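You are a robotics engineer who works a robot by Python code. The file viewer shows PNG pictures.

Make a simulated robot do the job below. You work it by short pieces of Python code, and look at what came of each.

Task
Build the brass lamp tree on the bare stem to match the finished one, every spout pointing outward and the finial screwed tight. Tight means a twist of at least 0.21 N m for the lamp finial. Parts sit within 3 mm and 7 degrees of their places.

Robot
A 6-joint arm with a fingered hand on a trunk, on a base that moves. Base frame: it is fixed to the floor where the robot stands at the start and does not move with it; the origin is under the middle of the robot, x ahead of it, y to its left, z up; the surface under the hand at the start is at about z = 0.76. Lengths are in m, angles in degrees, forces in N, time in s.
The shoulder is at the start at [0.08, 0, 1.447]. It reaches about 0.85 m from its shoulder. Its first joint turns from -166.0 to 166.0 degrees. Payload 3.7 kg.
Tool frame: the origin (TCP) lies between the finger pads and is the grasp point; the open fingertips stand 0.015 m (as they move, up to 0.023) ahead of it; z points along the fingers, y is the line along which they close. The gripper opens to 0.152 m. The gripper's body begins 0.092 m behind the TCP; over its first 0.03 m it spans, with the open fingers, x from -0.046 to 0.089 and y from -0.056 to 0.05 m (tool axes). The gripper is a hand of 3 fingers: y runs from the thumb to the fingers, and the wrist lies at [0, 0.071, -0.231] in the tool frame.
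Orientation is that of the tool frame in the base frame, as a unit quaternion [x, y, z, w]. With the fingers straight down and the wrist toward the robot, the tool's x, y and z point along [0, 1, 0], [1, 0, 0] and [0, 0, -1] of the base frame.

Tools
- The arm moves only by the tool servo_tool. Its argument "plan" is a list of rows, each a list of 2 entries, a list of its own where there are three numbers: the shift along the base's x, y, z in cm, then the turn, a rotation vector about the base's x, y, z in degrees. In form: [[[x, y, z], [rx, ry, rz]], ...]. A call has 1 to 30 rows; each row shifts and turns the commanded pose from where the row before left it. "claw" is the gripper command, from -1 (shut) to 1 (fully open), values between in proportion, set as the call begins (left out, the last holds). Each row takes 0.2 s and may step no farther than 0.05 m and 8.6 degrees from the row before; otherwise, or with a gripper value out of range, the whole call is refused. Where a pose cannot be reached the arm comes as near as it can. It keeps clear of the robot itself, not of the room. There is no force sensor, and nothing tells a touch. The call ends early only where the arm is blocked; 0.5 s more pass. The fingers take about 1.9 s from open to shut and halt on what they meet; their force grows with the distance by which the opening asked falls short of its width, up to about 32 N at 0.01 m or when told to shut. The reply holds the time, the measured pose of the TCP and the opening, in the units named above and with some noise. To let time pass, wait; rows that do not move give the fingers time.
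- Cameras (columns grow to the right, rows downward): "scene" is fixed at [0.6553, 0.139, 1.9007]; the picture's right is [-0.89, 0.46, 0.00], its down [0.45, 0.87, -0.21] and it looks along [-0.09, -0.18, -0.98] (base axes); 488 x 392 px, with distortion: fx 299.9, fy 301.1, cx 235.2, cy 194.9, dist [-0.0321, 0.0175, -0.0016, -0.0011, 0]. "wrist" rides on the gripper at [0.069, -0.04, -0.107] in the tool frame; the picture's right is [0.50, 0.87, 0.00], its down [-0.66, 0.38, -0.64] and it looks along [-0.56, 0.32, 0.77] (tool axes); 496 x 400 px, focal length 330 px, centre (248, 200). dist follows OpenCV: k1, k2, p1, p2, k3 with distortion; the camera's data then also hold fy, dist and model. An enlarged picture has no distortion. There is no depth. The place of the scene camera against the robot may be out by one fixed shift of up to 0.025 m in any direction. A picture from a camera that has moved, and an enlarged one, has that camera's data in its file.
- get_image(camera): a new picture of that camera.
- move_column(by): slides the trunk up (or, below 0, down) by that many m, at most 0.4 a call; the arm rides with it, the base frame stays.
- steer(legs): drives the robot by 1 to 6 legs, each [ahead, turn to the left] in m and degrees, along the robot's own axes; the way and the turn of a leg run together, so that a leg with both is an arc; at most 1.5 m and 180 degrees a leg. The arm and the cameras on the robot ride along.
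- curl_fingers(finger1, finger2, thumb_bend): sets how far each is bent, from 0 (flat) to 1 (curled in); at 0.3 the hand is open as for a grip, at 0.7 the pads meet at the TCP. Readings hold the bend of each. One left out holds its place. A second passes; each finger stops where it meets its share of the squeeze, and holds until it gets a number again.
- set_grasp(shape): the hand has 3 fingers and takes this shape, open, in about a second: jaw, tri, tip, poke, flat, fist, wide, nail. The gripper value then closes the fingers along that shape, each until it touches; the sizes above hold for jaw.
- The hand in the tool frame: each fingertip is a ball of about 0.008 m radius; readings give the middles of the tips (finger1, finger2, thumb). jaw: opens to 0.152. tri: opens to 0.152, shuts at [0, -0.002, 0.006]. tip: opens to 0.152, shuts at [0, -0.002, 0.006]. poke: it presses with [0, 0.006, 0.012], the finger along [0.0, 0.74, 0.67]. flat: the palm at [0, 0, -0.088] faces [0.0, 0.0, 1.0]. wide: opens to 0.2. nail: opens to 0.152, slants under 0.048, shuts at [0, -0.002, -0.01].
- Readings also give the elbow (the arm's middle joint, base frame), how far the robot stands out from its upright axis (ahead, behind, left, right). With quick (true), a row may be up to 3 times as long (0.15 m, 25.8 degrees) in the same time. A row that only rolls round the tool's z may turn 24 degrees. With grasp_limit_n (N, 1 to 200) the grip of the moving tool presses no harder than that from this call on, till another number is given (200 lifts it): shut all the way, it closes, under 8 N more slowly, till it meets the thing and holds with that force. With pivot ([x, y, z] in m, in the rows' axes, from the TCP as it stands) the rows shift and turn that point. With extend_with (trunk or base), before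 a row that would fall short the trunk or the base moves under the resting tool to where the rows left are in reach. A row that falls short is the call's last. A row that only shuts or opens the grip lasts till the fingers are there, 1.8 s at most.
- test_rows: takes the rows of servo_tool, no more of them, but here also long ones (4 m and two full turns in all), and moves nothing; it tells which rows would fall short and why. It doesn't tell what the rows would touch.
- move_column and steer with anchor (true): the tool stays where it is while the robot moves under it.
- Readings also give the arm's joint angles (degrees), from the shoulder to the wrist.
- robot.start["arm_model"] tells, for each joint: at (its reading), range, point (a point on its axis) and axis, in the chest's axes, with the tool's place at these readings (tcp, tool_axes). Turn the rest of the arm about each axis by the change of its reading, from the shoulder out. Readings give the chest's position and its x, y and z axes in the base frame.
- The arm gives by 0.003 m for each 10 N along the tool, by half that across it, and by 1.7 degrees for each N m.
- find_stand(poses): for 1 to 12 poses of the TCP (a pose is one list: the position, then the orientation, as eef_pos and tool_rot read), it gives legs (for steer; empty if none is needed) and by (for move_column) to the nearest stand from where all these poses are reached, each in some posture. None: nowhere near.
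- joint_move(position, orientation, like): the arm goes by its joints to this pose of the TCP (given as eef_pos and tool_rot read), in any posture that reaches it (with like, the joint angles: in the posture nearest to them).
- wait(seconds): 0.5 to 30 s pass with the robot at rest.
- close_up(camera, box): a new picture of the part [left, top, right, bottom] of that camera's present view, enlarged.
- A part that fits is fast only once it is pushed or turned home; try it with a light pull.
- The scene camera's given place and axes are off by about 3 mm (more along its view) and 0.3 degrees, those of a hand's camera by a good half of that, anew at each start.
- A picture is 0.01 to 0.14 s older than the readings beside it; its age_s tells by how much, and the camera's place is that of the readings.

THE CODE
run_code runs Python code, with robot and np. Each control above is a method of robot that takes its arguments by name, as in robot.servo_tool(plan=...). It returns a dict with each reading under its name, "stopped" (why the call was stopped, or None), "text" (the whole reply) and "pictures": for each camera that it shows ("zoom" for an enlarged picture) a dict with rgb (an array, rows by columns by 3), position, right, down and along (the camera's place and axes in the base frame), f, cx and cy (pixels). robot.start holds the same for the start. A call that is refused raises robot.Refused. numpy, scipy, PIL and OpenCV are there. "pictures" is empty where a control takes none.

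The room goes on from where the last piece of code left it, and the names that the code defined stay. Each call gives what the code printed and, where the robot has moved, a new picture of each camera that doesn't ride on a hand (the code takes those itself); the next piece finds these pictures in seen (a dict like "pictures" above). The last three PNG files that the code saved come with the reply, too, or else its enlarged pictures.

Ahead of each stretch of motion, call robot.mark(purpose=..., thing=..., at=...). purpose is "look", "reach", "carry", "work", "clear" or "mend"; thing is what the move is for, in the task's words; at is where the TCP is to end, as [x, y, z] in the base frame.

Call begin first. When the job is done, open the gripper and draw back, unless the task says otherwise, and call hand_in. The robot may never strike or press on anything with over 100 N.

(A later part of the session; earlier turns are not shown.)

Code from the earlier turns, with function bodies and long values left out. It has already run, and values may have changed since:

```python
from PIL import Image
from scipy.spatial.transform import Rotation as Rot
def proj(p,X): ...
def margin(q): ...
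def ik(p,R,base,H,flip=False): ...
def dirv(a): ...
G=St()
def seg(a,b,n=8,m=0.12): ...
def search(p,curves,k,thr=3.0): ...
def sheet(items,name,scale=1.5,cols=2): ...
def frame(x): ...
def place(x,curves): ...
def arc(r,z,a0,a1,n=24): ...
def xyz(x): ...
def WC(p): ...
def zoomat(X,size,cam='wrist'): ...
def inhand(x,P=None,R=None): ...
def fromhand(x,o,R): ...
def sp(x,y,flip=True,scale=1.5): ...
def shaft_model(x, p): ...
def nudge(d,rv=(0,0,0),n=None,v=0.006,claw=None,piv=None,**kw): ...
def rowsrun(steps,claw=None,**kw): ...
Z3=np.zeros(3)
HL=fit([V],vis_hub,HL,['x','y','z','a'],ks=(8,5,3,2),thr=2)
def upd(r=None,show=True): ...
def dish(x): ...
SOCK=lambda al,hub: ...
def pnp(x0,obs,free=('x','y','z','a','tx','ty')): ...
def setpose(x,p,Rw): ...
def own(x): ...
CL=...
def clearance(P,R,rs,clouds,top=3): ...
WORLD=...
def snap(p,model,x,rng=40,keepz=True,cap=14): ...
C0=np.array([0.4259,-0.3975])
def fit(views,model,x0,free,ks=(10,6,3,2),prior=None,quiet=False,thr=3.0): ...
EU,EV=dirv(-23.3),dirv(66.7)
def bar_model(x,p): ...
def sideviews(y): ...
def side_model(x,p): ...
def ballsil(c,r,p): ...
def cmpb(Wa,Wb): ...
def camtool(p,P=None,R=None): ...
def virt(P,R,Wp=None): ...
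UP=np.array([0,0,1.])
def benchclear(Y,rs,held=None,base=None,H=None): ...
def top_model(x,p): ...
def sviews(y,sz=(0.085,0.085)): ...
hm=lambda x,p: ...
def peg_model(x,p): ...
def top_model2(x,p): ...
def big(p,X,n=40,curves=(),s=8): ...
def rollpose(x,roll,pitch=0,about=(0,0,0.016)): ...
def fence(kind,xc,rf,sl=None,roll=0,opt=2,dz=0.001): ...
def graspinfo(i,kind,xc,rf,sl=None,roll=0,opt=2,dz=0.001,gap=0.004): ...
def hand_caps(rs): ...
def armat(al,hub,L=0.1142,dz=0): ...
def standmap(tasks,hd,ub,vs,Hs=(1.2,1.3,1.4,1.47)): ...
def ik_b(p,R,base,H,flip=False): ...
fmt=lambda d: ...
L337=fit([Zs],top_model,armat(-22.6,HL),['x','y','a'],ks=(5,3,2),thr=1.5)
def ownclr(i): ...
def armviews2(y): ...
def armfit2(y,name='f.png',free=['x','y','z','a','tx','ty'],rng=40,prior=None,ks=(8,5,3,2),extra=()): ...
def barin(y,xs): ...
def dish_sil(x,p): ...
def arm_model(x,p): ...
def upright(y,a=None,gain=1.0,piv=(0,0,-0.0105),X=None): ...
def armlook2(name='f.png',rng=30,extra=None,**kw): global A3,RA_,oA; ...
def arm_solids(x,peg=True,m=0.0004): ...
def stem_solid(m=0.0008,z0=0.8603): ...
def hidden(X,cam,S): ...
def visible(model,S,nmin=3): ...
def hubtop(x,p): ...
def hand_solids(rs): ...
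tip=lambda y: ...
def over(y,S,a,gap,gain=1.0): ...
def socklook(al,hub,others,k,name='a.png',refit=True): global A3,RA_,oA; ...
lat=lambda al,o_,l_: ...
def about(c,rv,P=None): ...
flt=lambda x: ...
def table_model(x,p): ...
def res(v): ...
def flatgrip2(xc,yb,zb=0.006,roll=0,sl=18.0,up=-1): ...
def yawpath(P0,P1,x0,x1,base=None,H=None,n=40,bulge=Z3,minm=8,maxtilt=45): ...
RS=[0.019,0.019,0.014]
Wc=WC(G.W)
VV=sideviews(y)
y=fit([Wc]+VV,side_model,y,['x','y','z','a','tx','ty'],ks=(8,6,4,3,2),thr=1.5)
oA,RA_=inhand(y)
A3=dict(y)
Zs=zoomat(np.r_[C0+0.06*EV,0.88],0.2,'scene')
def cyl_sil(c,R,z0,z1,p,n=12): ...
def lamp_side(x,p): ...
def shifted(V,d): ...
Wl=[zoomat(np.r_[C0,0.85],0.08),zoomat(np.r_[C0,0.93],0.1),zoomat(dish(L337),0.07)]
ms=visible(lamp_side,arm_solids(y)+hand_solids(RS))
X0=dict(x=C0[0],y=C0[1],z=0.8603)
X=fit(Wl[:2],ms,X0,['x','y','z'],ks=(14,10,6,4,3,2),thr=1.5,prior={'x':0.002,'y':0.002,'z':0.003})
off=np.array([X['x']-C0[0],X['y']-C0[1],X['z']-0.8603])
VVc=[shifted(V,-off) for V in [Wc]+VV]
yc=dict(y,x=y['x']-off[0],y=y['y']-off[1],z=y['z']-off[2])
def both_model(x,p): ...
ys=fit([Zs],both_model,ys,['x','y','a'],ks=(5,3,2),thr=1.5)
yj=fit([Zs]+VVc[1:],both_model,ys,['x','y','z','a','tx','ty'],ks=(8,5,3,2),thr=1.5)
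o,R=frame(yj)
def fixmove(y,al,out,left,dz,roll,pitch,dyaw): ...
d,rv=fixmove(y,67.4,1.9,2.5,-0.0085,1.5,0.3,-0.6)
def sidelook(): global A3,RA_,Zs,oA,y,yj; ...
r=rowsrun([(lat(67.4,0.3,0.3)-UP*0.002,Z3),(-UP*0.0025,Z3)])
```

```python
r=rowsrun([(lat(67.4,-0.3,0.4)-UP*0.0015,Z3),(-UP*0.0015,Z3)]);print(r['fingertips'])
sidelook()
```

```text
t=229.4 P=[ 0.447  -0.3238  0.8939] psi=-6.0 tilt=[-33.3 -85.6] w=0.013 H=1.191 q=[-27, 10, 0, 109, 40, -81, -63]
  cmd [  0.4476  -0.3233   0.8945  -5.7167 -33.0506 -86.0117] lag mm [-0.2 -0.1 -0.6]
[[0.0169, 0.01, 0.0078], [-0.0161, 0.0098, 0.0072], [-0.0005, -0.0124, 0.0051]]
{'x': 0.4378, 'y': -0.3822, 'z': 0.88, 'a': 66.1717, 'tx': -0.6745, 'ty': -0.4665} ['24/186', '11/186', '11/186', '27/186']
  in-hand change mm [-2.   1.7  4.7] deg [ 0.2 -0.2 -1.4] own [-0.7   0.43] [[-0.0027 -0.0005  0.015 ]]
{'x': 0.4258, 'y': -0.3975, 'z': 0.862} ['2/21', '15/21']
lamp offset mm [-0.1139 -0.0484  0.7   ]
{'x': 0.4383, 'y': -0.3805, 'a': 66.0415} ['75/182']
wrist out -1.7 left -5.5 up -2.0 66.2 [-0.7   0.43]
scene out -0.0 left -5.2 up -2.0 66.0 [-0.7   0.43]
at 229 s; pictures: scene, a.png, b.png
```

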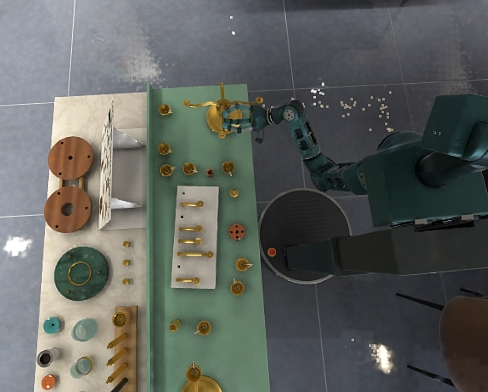

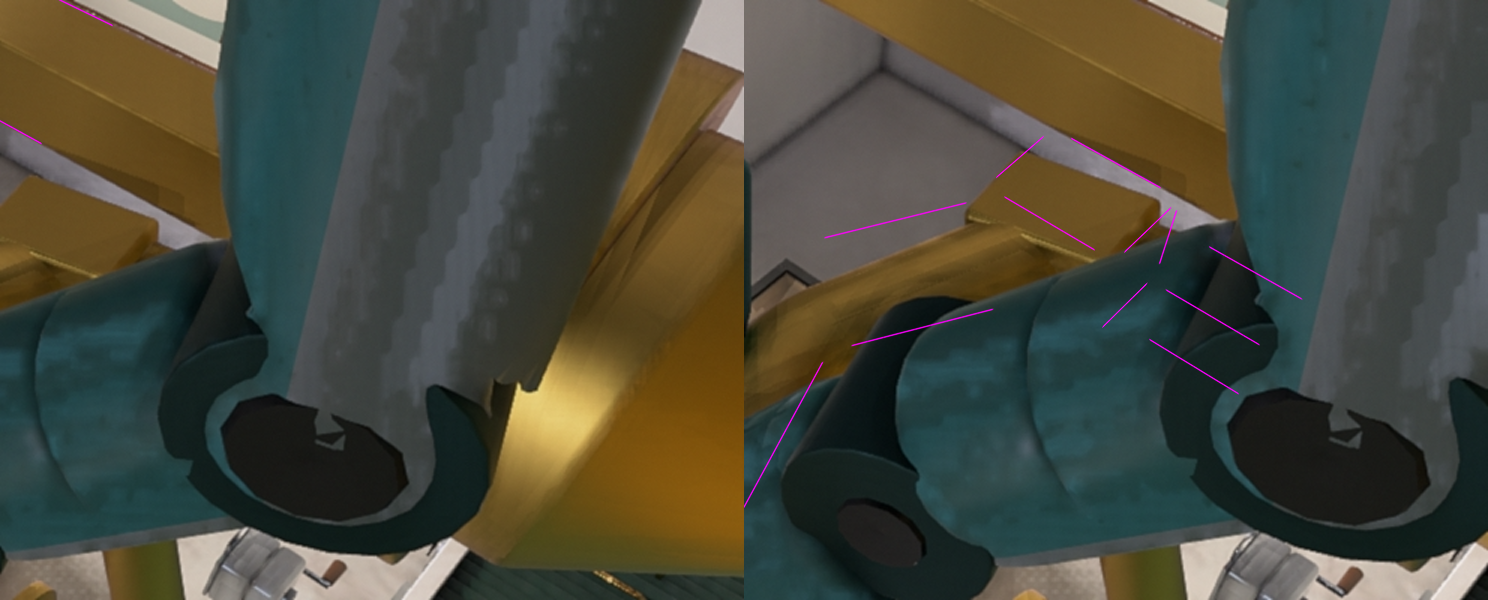

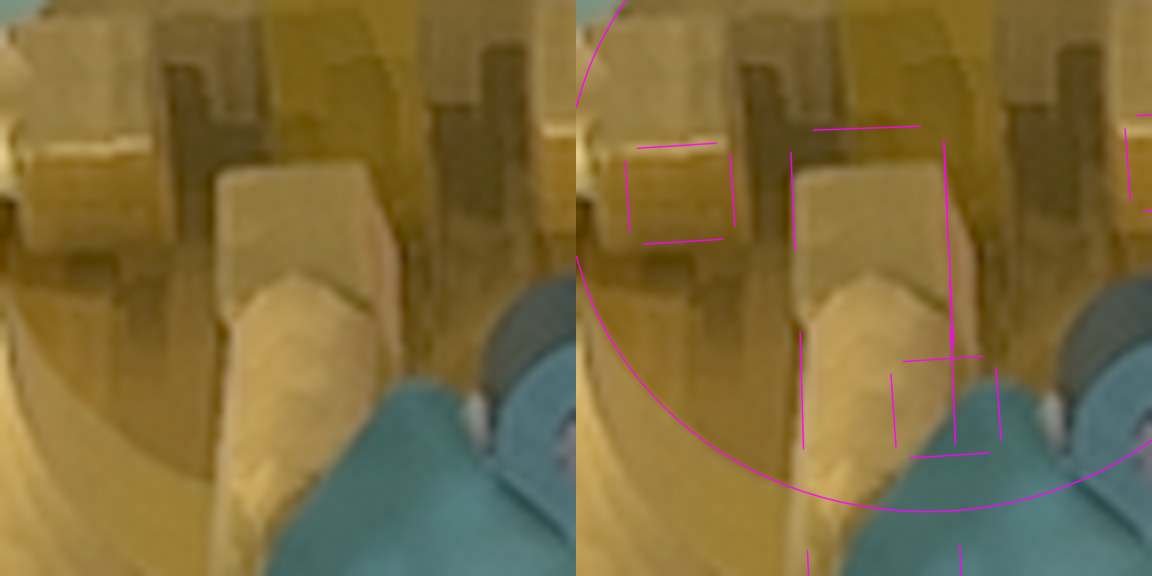

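```python
Wc=WC(robot.get_image(camera='wrist')['pictures']['wrist']);Zs=zoomat(np.r_[C0+0.06*EV,0.88],0.2,'scene')
sheet([Wc,Zs],'a.png',scale=1.8)
```

```text
at 229 s; pictures: a.png
```

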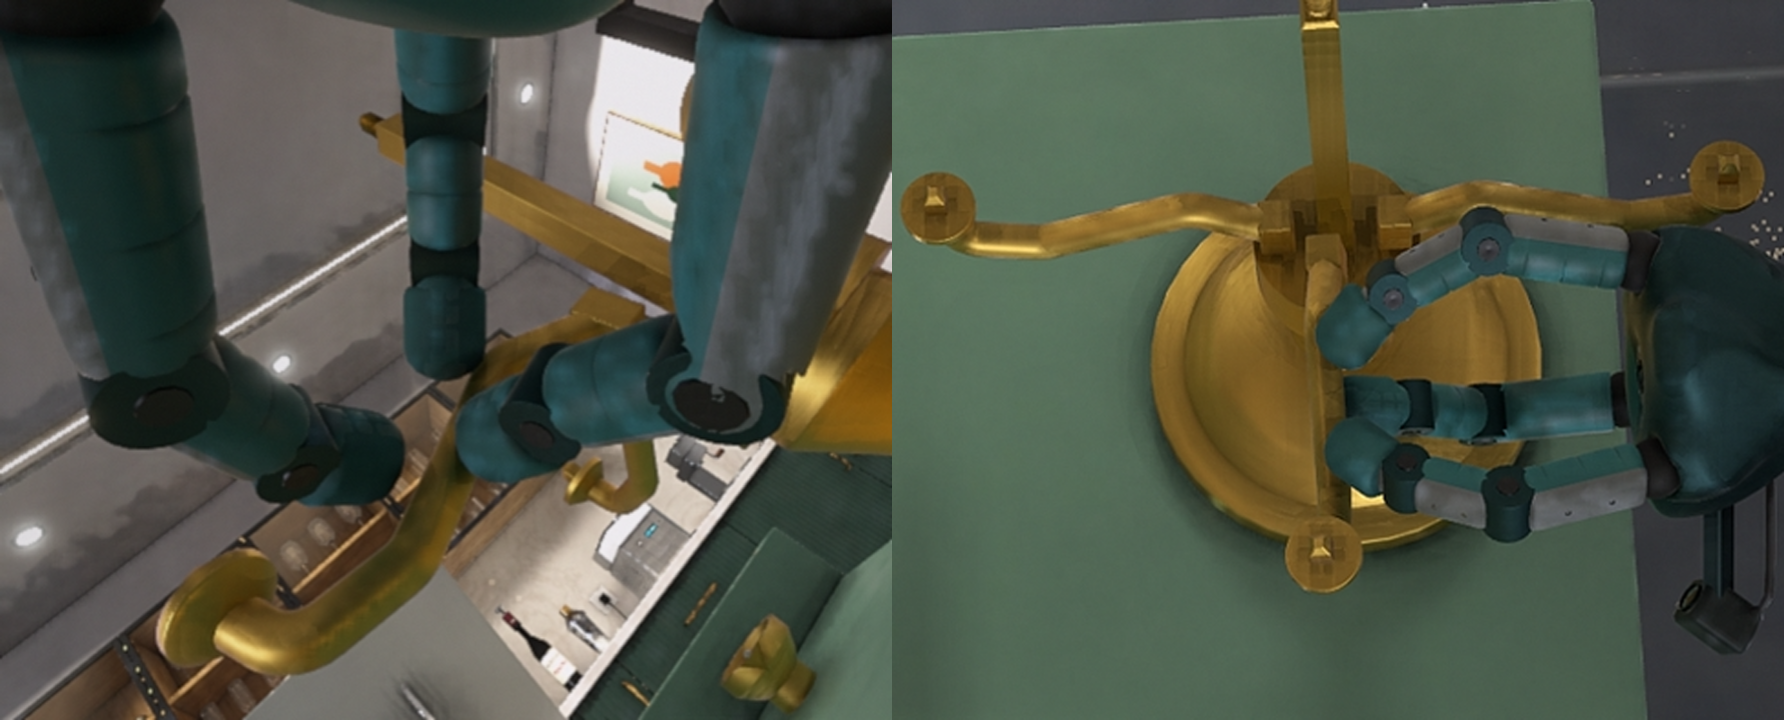

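```python
off=np.array([0,0,0.0007]);Wq=shifted(Wc,-off)
obs=[(Zs,[0,0,0.016],sp(1323-892,247,False,1.8),1.5),(Zs,[0.1142,0,0.034],sp(1323-892,553,False,1.8),1.5),
     (Wq,[-0.006,0.006,0.016],sp(592,286,True,1.8),1),(Wq,[-0.006,0.006,0.0],sp(645,308,True,1.8),1),(Wq,[0.006,0.006,0.016],sp(570,312,True,1.8),1),(Wq,[0.0825,0,0.0061],sp(412,558,True,1.8),0.4),(Wq,[0.1142,0,0.033],sp(213,601,True,1.8),0.4)]
y=pnp(rollpose(armat(67.4,HL,dz=0.016),7,5),obs);print(own(y))
VV=[shifted(V,-off) for V in sideviews(y)]
y=fit([Zs,Wq]+VV,both_model,y,['x','y','z','a','tx','ty'],ks=(6,4,3,2),thr=1.5);print(own(y))
e_=tip(y)-SOCK(67.4,HL);print('out %.1f left %.1f up %.1f'%(e_[:2]@dirv(67.4)*1e3,e_[:2]@dirv(157.4)*1e3,e_[2]*1e3),round(y['a'],1))
yw=dict(y,z=y['z']+0.0007);print(barin(yw,[0.0284,0.04,0.055,0.07,0.0825]));print(G.last['fingertips']);YJ=y
sheet([(Wq,both_model(y,Wq)),(Zs,both_model(y,Zs))],'a.png',scale=1.8)
```

```text
{'x': 0.4391, 'y': -0.3798, 'z': 0.879, 'a': 64.2078, 'tx': -4.5487, 'ty': 1.36} [-1.6  0.9 -0.2  1.2 -0.8  1.5 -0.4 -0.5  0.3  1.7  0.8 -0.3 -0.5  1.2]
[-0.75  4.69]
{'x': 0.4374, 'y': -0.3786, 'z': 0.8784, 'a': 65.0116, 'tx': -1.9076, 'ty': 8.5816} ['70/182', '76/186', '22/186', '34/186', '62/186']
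[6.97 5.35]
out -0.3 left -0.7 up -2.6 65.0
[[-0.0249 -0.0012  0.0158]
 [-0.0129 -0.0028  0.0159]
 [ 0.0028 -0.005   0.0159]
 [ 0.0184 -0.0072  0.016 ]
 [ 0.0314 -0.009   0.016 ]]
[[0.0169, 0.01, 0.0078], [-0.0161, 0.0098, 0.0072], [-0.0005, -0.0124, 0.0051]]
at 229 s; pictures: a.png
```

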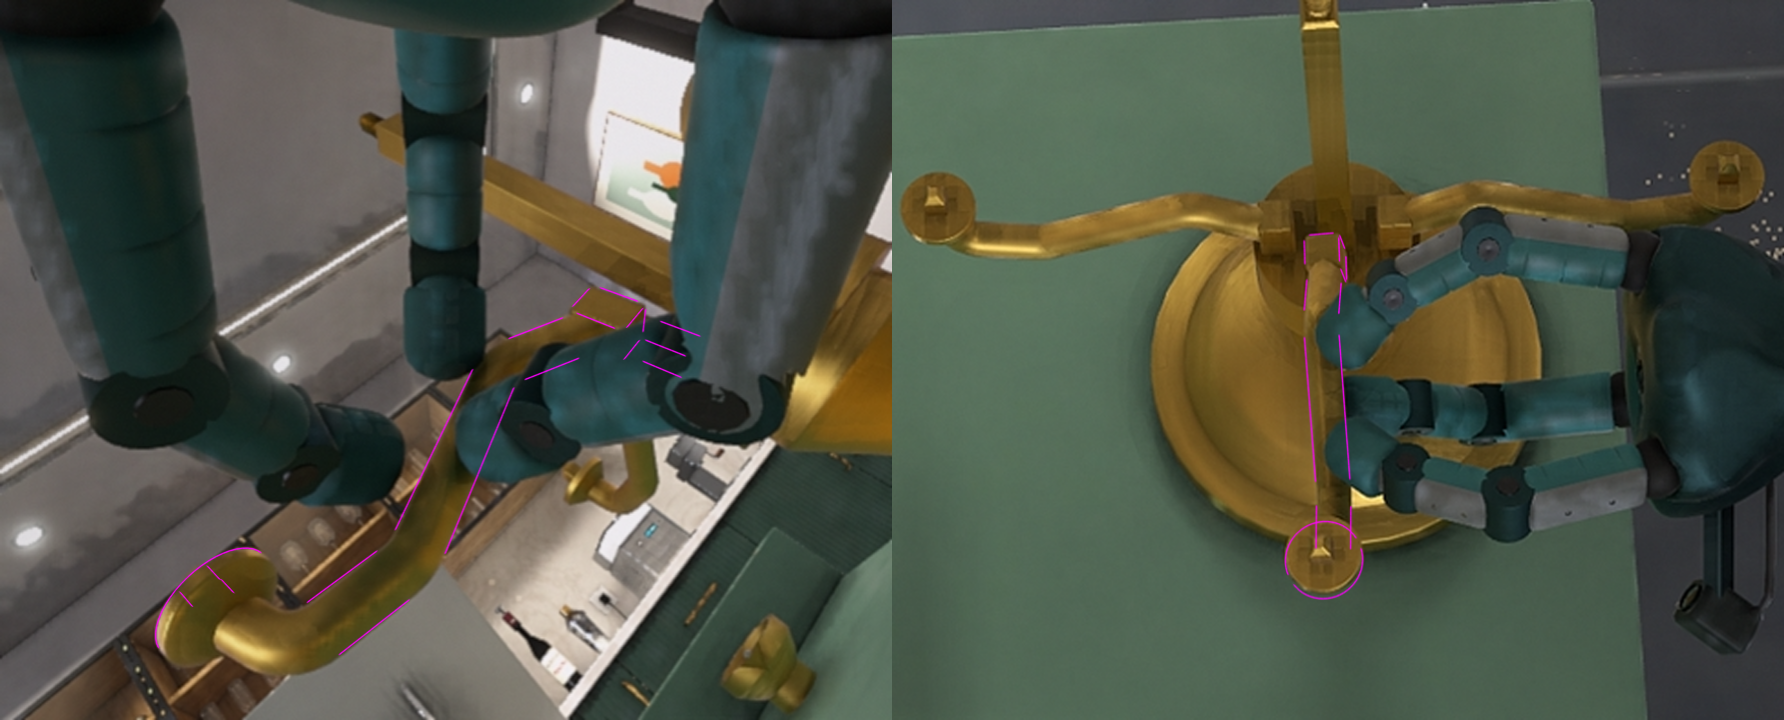

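```python
robot.mark(purpose='mend',thing='long arm',at=[float(x) for x in G.cmd[:3]-[0,0,0.0025]])
def jamlook(y0,name='a.png'):
    global YJ
    Wq=shifted(WC(G.W),-off);Zs=zoomat(np.r_[C0+0.06*EV,0.88],0.2,'scene');VV=[shifted(V,-off) for V in sideviews(y0)];best=None
    for dp in (0,2.5):
        o,R=frame(y0);c=tip(y0);R2=R@Rot.from_rotvec([0,dp,0],degrees=True).as_matrix();y=setpose(y0,c-R2@[0,0,-0.021],R2)
        y=fit([Zs,Wq]+VV,both_model,y,['x','y','z','a','tx','ty'],ks=(12,8,5,3,2),thr=1.5)
        sc=0
        for V in [Zs,Wq]+VV:
            e,n,w=search(V,both_model(y,V),3,1.5);sc+=((w>0)&(np.abs(((proj(V,np.concatenate(both_model(y,V)))-e)*n).sum(1))<1)).sum()
        if best is None or sc>best[0]: best=(sc,y)
    y=best[1];e_=tip(y)-SOCK(67.4,HL);print('out %.1f left %.1f up %.1f'%(e_[:2]@dirv(67.4)*1e3,e_[:2]@dirv(157.4)*1e3,e_[2]*1e3),round(y['a'],1),own(y))
    print(barin(dict(y,z=y['z']+off[2]),[0.0284,0.04,0.055,0.07]),G.last['fingertips']);YJ=y
    sheet([(Wq,both_model(y,Wq)),(Zs,both_model(y,Zs))],name,scale=1.8)
r=rowsrun([(-UP*0.0012,Z3),(-UP*0.0013,Z3)]);jamlook(YJ)
```

```text
t=230.3 P=[ 0.4475 -0.3246  0.8915] psi=-6.0 tilt=[-33.3 -85.8] w=0.0139 H=1.191 q=[-27, 10, 0, 108, 40, -81, -64]
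  cmd [  0.4476  -0.3233   0.892   -5.7167 -33.0506 -86.0117] lag mm [-0.4 -1.  -0.6]
{'x': 0.4351, 'y': -0.3745, 'z': 0.8758, 'a': 63.8773, 'tx': 6.0773, 'ty': 18.9967} ['49/182', '31/186', '11/186', '10/186', '25/186']
{'x': 0.4386, 'y': -0.3761, 'z': 0.8773, 'a': 65.2931, 'tx': -2.7374, 'ty': 11.2538} ['78/182', '47/186', '11/186', '11/186', '37/186']
out 1.8 left -0.1 up -3.5 65.3 [9.08 7.19]
[[-0.0211  0.      0.0159]
 [-0.0091 -0.0019  0.0157]
 [ 0.0064 -0.0046  0.0154]
 [ 0.022  -0.0072  0.0151]] [[0.0165, 0.0083, 0.0058], [-0.0157, 0.0088, 0.0071], [0.0004, -0.0154, 0.0057]]
at 230 s; pictures: scene, a.png
```

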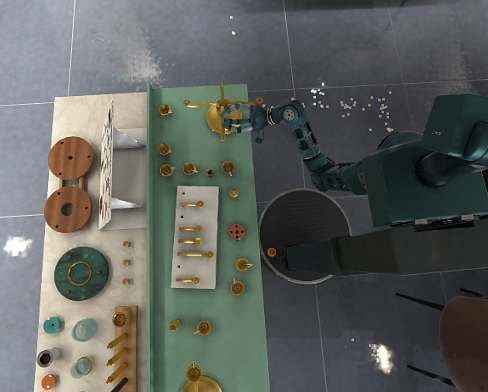

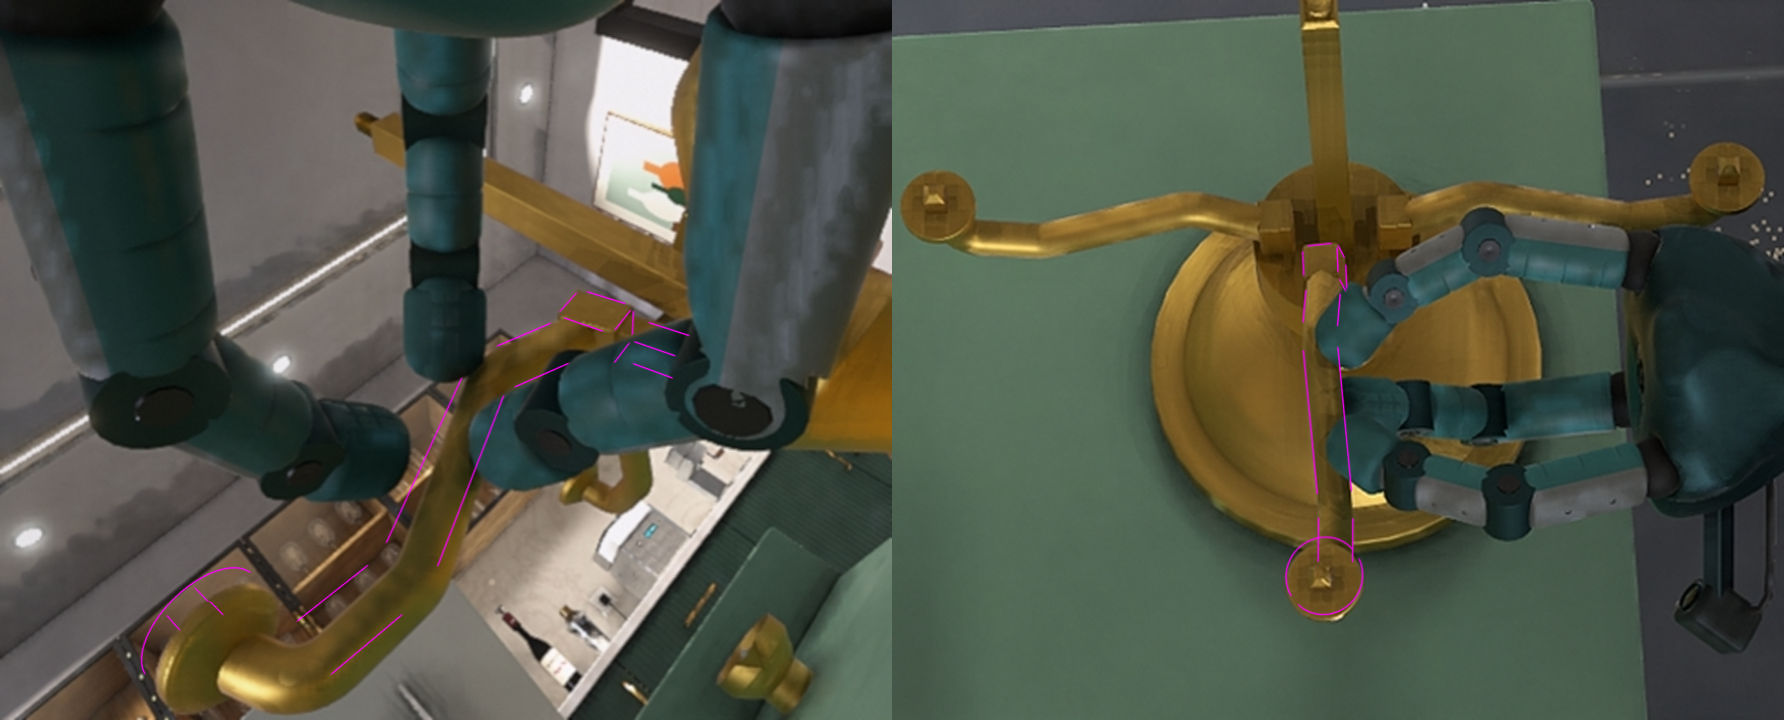

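```python
import inspect
upd(show=True)
Wc=WC(G.W)
Z1=zoomat(np.r_[C0+0.025*EV,0.875],0.09)
Z2=zoomat(np.r_[C0+0.075*EV,0.87],0.11)
Zs=zoomat(np.r_[C0+0.06*EV,0.88],0.2,'scene')
sheet([Wc,Z1,Z2,Zs],'a.png',scale=1.5)
print(YJ)
```

```text
t=230.3 P=[ 0.4475 -0.3246  0.8915] psi=-6.0 tilt=[-33.3 -85.8] w=0.0139 H=1.191 q=[-27, 10, 0, 108, 40, -81, -64]
{'L': 0.1142, 'hd': 0.034, 'Rd': 0.0129, 'hp': 0.0425, 'wp': 0.0035, 'hw': 0.012, 'hh': 0.016, 'wb': 0.007, 'h1': 0.0071, 'h2': 0.0104, 'id': 2, 'x': np.float64(0.4386115041314697), 'y': np.float64(-0.3761077698827421), 'z': np.float64(0.8773231023417905), 'a': np.float64(65.29312891705423), 'pw': 0.008, 'pl': 0.018, 'tx': np.float64(-2.737370508845358), 'ty': np.float64(11.253762394097643), 'rb': 0.0059, 'held': 0, 'p0': 0.0106, 'p1': 0.0237, 'p2': 0.0061, 'p3': 0.0123, 'x1': 0.0284, 'x2': 0.0825, 'td': 0.0021}
at 230 s; pictures: a.png
```

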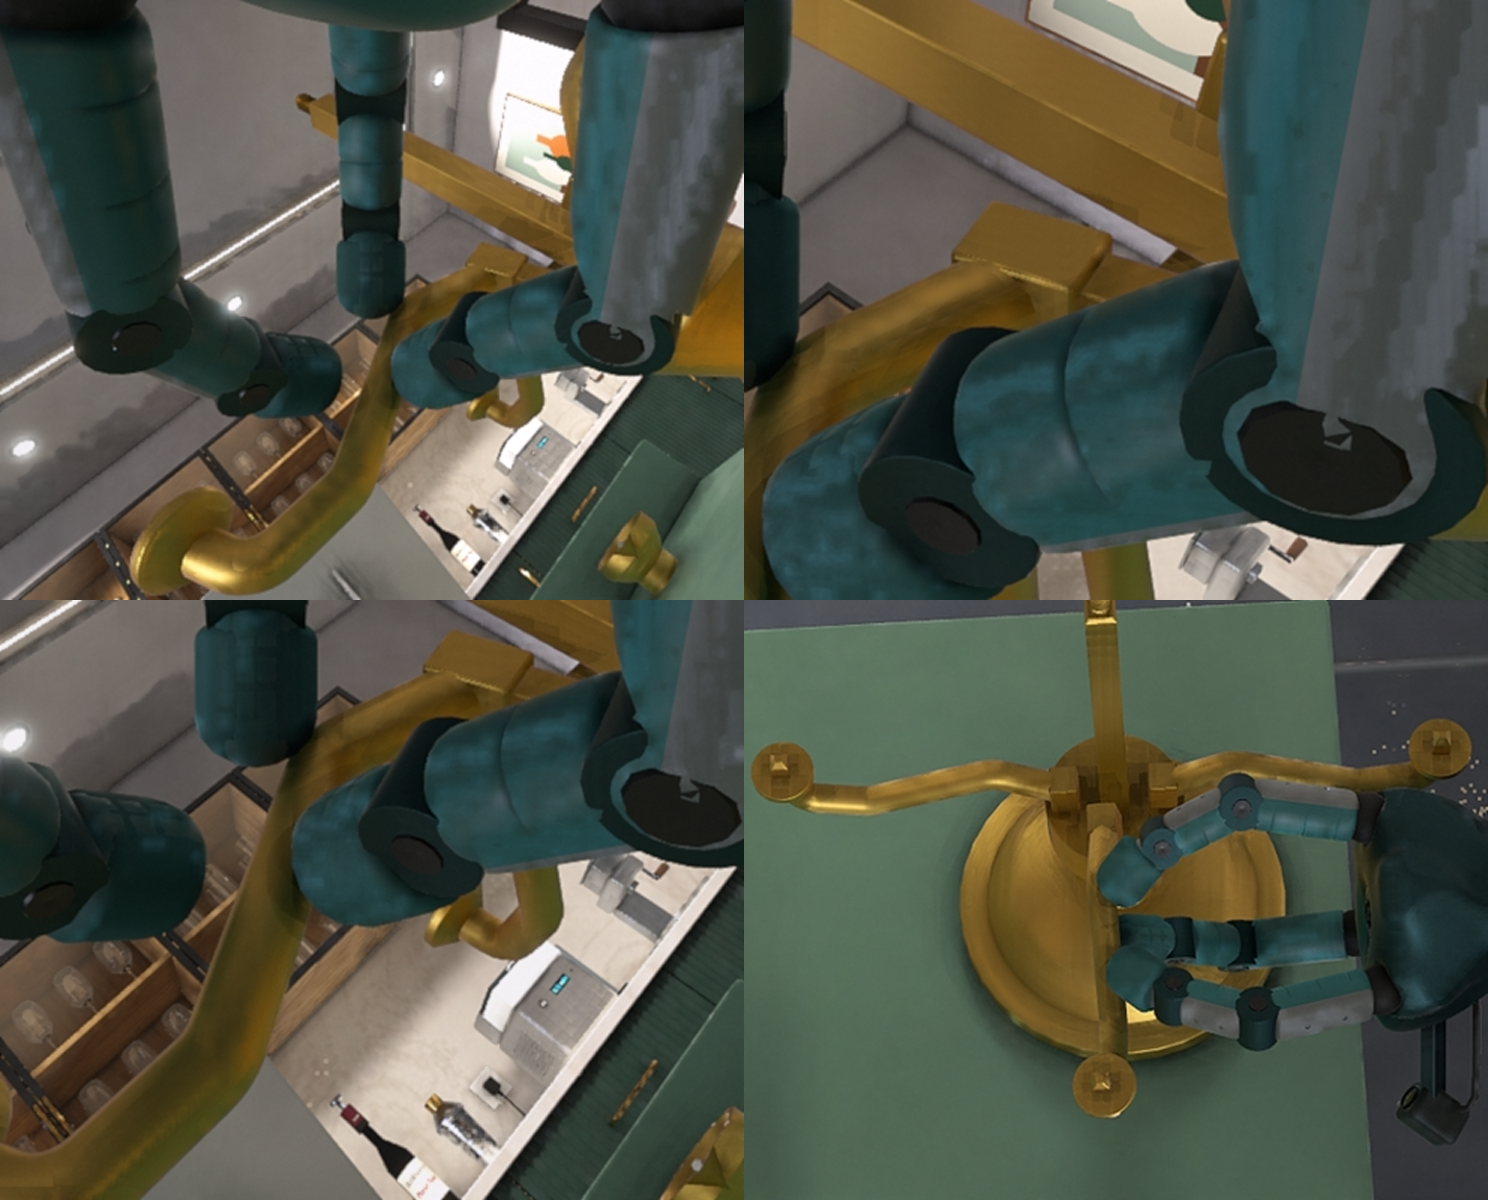

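```python
def tipsavg(n=12):
    T=[];B=[];P=[]
    for i in range(n):
        r=robot.get_image(camera='wrist')
        if 'fingertips' not in r: print(r.keys());break
        T.append(r['fingertips']);B.append(r['bend']);P.append(r['eef_pos'])
    T=np.array(T);print((T.mean(0)*1e3).round(1),(T.std(0)*1e3).round(2),np.mean(B,0),np.mean(P,0),r.get('clock'));return T.mean(0)
try: T=tipsavg()
except Exception as e: print(e)
jamlook(YJ)
print(G.R.round(3))
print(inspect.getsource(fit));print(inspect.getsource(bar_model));print(CL)
```

```text
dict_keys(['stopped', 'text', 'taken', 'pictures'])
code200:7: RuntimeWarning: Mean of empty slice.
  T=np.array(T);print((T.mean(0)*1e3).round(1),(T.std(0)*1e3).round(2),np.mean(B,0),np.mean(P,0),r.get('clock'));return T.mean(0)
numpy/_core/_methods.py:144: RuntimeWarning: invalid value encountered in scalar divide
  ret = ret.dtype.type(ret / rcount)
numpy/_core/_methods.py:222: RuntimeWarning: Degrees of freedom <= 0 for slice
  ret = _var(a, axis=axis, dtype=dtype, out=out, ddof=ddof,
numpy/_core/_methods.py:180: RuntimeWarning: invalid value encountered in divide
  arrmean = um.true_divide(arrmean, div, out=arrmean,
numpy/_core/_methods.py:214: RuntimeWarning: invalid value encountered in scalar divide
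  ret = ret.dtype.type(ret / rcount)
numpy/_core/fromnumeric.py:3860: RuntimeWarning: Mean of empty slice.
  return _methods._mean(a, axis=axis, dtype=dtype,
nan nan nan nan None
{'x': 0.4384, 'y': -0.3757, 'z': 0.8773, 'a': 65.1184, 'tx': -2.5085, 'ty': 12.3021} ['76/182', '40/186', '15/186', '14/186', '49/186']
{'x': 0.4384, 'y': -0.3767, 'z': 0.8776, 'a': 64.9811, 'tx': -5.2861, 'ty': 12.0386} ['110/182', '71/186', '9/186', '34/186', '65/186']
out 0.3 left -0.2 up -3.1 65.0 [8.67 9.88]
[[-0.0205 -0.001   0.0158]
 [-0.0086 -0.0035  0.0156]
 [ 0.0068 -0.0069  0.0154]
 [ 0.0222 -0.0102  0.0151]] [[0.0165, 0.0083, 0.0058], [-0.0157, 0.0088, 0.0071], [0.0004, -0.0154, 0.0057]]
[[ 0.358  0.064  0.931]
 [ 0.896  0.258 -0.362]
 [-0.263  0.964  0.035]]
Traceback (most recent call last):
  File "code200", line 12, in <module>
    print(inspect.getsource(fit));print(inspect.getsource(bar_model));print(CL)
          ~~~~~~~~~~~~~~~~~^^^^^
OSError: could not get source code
at 230 s; pictures: a.png
```

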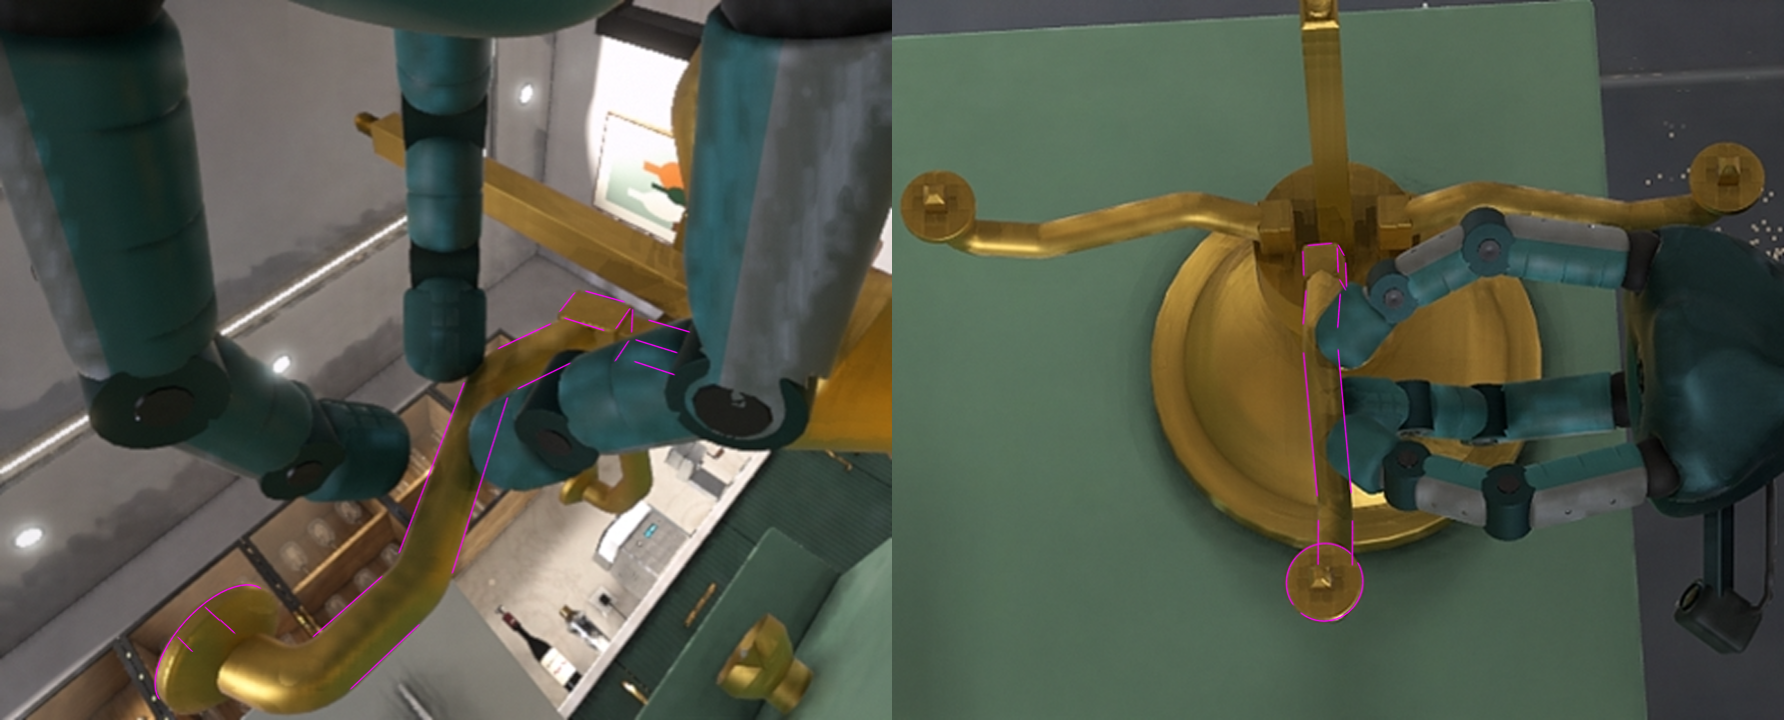

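```python
yw=dict(YJ,z=YJ['z']+off[2])
d,rv=fixmove(yw,67.4,0,0,0,8.7,4.5,-2.4)
print(d*1e3,d[:2]@EU*1e3,d[:2]@EV*1e3,rv)
Rn=Rot.from_rotvec(rv,degrees=True).as_matrix()
print(clearance(G.P,G.R,[0.018,0.018,0.015],{k:WORLD[k] for k in ['stem','hubL','L157','L337','foot']},5))
print(clearance(G.P+d,Rn@G.R,[0.018,0.018,0.015],{k:WORLD[k] for k in ['stem','hubL','L157','L337','foot']},5))
y2=setpose(yw,G.P+d+Rn@(frame(yw)[0]-G.P),Rn@frame(yw)[1]);print(own(y2),y2['a'],(tip(y2)-tip(yw))*1e3)
q=ik(G.P+d,Rn@G.R,G.base,G.H);print(q,margin(q))
print(robot.test_rows(plan=[[[float(x) for x in d*100],[float(x) for x in rv]]])['text'])
```

```text
[-8.2009 -0.1004  2.3632] -7.492397350252947 -3.336041074678511 [ 0.8111 -9.7613  2.4   ]
[(10.1, 'palm', 'L157'), (25.3, 'wrist', 'L157'), (30.5, 'thm', 'hubL'), (31.5, 'thd', 'hubL'), (32.2, 'f2p', 'L157')]
[(8.2, 'palm', 'L157'), (17.1, 'f2p', 'L157'), (19.3, 'wrist', 'L157'), (30.1, 'thm', 'hubL'), (30.9, 'f2m', 'L157')]
[0.07 5.18] 67.00056157679755 [0. 0. 0.]
[-23.4214   9.8383   0.     100.4165  52.4491 -76.4398 -70.092 ] 38.56024755408451
every row is in reach
fingertips at the last pose, as now bent (base frame): [[0.45, -0.308, 0.901], [0.439, -0.338, 0.907], [0.445, -0.328, 0.879]]
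at 230 s; pictures: scene
```

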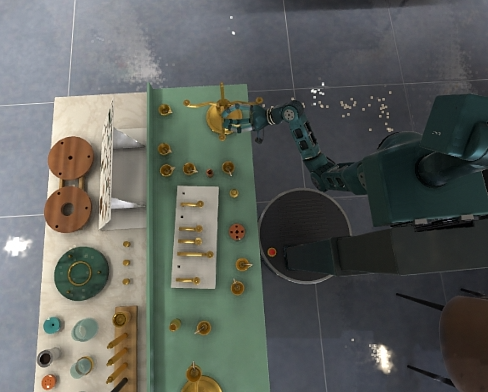

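```python
robot.mark(purpose='mend',thing='long arm',at=[float(v) for v in G.P+d])
d1,rv1=fixmove(yw,67.4,0,0,0,4.4,3.0,-1.2)
o_,R_=inhand(yw)
r=nudge(d1,rv1,n=4)
print(r['fingertips'],r['bend'])
yp=fromhand(yw,o_,R_);yp['z']-=off[2]
jamlook(yp)
```

```text
t=231.7 P=[ 0.4417 -0.3249  0.8952] psi=-7.8 tilt=[-33.1 -91. ] w=0.0162 H=1.191 q=[-25, 10, 0, 104, 47, -79, -66]
  cmd [  0.4434  -0.3238   0.894   -7.5809 -33.115  -90.7993] lag mm [-1.7 -1.3  0.7]
[[0.0165, 0.0083, 0.0058], [-0.0157, 0.0088, 0.0071], [-0.0005, -0.0183, 0.0032]] [0.65, 0.64, 0.63]
{'x': 0.4383, 'y': -0.376, 'z': 0.8793, 'a': 66.223, 'tx': -1.784, 'ty': 10.4577} ['60/182', '48/186', '14/186', '7/186', '37/186']
{'x': 0.4379, 'y': -0.3758, 'z': 0.8791, 'a': 65.8103, 'tx': -3.7544, 'ty': 11.9627} ['59/182', '53/186', '9/186', '22/186', '48/186']
out 1.4 left 0.7 up -1.7 65.8 [9.37 8.33]
[[-0.0178 -0.0027  0.02  ]
 [-0.006  -0.0055  0.0194]
 [ 0.0094 -0.0092  0.0187]
 [ 0.0247 -0.0129  0.0179]] [[0.0165, 0.0083, 0.0058], [-0.0157, 0.0088, 0.0071], [-0.0005, -0.0183, 0.0032]]
at 232 s; pictures: scene, a.png
```

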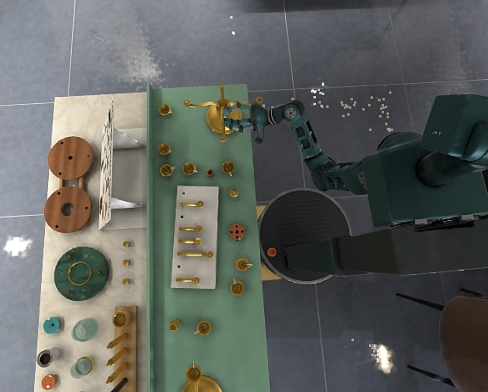

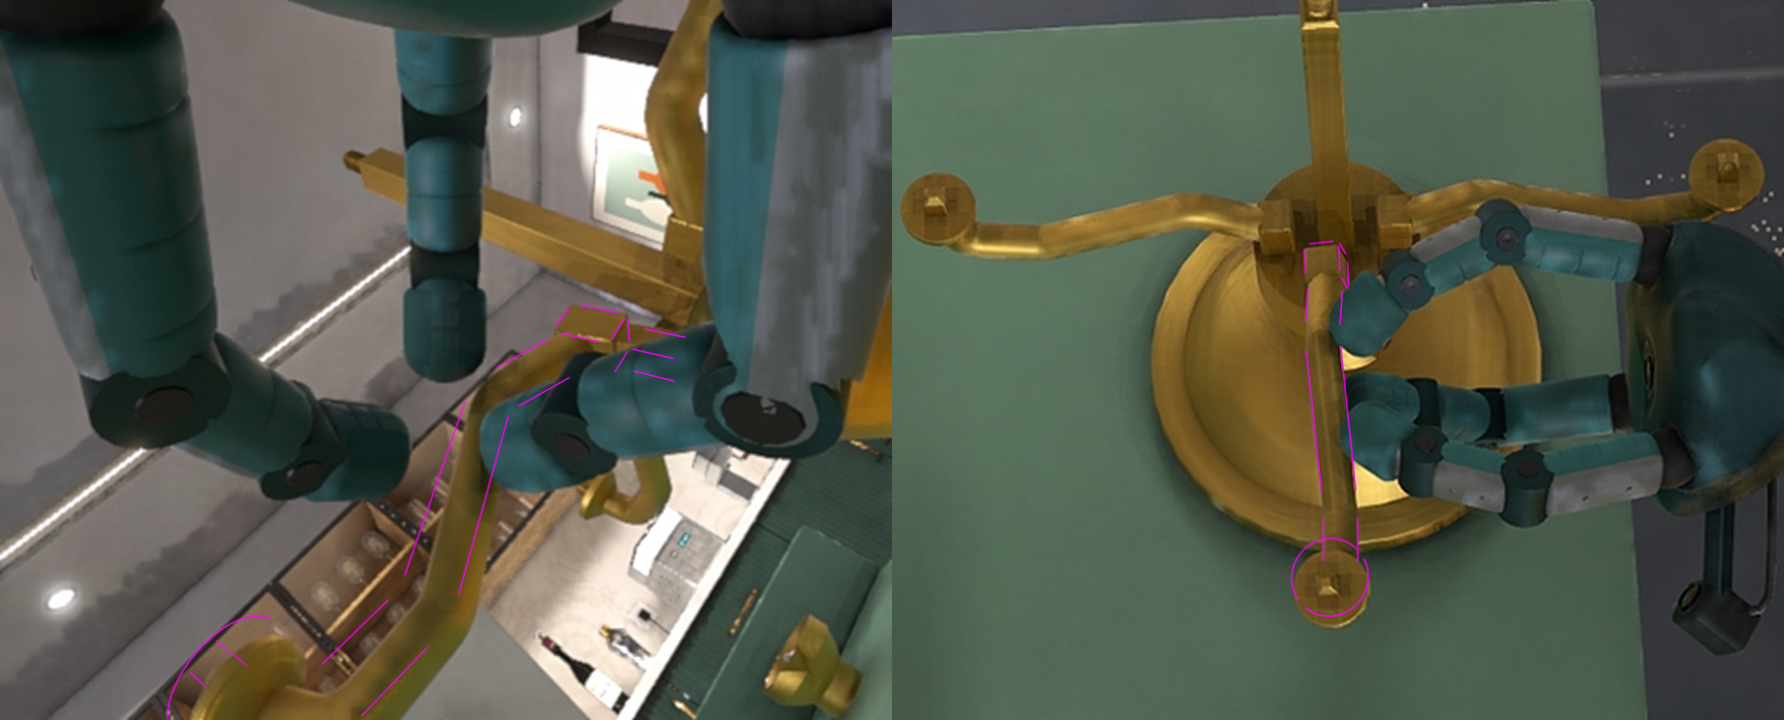

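```python
def jamlook2(y0,dps=(0,2.5,5,7.5),name='a.png',al=67.4,hub=None):
    global YJ
    hub=hub or HL
    Wq=shifted(WC(G.W),-off);Zs=zoomat(np.r_[C0+0.06*dirv(al),0.88],0.2,'scene');VV=[shifted(V,-off) for V in sideviews(y0)];res=[]
    import io,contextlib
    for dp in dps:
      for dr in (-2,2):
        o,R=frame(y0);c=tip(y0);R2=R@Rot.from_rotvec([dr,dp,0],degrees=True).as_matrix();y=setpose(y0,c-R2@[0,0,-0.021],R2)
        with contextlib.redirect_stdout(io.StringIO()):
            y=fit([Zs,Wq]+VV,both_model,y,['x','y','z','a','tx','ty'],ks=(12,8,5,3,2),thr=1.5)
        sc=0
        for V in [Zs,Wq]+VV:
            e,n,w=search(V,both_model(y,V),3,1.5);sc+=((w>0)&(np.abs(((proj(V,np.concatenate(both_model(y,V)))-e)*n).sum(1))<1)).sum()
        res.append((sc,y))
    res.sort(key=lambda t:-t[0])
    for sc,y in res[:3]:
        e_=tip(y)-SOCK(al,hub);print(sc,'out %.1f left %.1f up %.1f'%(e_[:2]@dirv(al)*1e3,e_[:2]@dirv(al+90)*1e3,e_[2]*1e3),round(y['a'],1),own(y))
    y=res[0][1];print(barin(dict(y,z=y['z']+off[2]),[0.0284,0.04,0.055,0.07]),G.last['fingertips']);YJ=y
    sheet([(Wq,both_model(y,Wq)),(Zs,both_model(y,Zs))],name,scale=1.8)
y0=dict(yw,z=yw['z']-off[2])
jamlook2(y0)
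```

```text
259 out -0.6 left -0.1 up -1.2 65.8 [ 8.22 11.71]
253 out -0.6 left -0.5 up -1.2 65.8 [ 7.55 11.68]
250 out -0.4 left 1.3 up -1.1 66.0 [10.42 11.83]
[[-0.0171 -0.004   0.0197]
 [-0.0055 -0.0075  0.019 ]
 [ 0.0096 -0.0121  0.0182]
 [ 0.0246 -0.0167  0.0174]] [[0.0165, 0.0083, 0.0058], [-0.0157, 0.0088, 0.0071], [-0.0005, -0.0183, 0.0032]]
at 232 s; pictures: a.png
```

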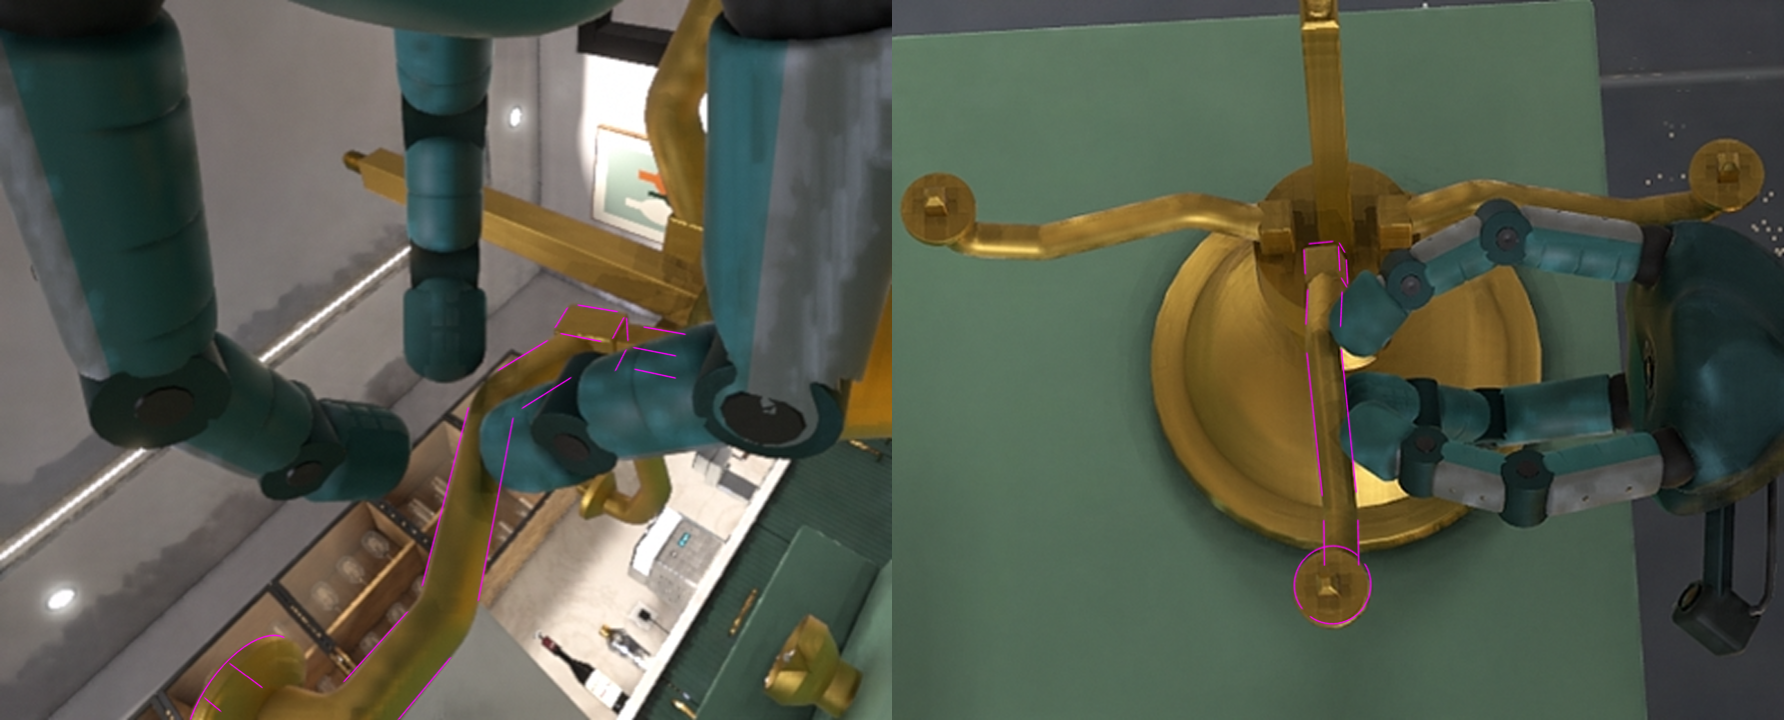

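```python
Wl=[zoomat(np.r_[C0,0.87],0.08),zoomat(np.r_[C0,0.95],0.14)]
yw=dict(YJ,z=YJ['z']+off[2])
ms=visible(lamp_side,arm_solids(yw)+hand_solids(RS));X=fit(Wl,ms,dict(x=C0[0],y=C0[1],z=0.862),['x','y','z'],ks=(14,10,6,4,3,2),thr=1.5,prior={'x':0.002,'y':0.002,'z':0.003})
print('lamp offset',(np.array([X['x']-C0[0],X['y']-C0[1],X['z']-0.8603+(0.8385-0.8395)])*1e3).round(1))
VV=sideviews(yw);y=fit([WC(G.W)]+VV,side_model,yw,['x','y','z','a','tx','ty'],ks=(8,6,4,3,2),thr=1.5)
print(own(y),y['a'],(tip(y)-SOCK(67.4,HL))*1e3);print(barin(y,[0.0284,0.04,0.045,0.055,0.07]))
Zs=zoomat(np.r_[C0+0.06*EV,0.88],0.2,'scene')
o,R=frame(YJ)
Zc=zoomat(G.P+G.R@[0,-0.012,0.012],0.05)
sheet([(Wl[1],ms(X,Wl[1])),(VV[0],side_model(y,VV[0])),(VV[1],side_model(y,VV[1])),Zc],'a.png',scale=1.5)
Image.fromarray(big(Zs,o+R@[0.035,0,0.01],90)).save('b.png')
```

```text
{'x': 0.4253, 'y': -0.3968, 'z': 0.862} ['11/22', '21/22']
lamp offset [-0.6  0.7  0.7]
{'x': 0.4376, 'y': -0.3763, 'z': 0.8799, 'a': 66.2566, 'tx': -7.128, 'ty': 13.2113} ['75/181', '16/181', '37/181', '80/181']
[ 9.22 11.84] 66.25658886730193 [-0.8481 -0.0795 -0.6519]
[[-0.0168 -0.0042  0.0193]
 [-0.0051 -0.0077  0.0185]
 [-0.0001 -0.0093  0.0181]
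 [ 0.0099 -0.0123  0.0174]
 [ 0.025  -0.017   0.0164]]
at 232 s; pictures: a.png, b.png
```

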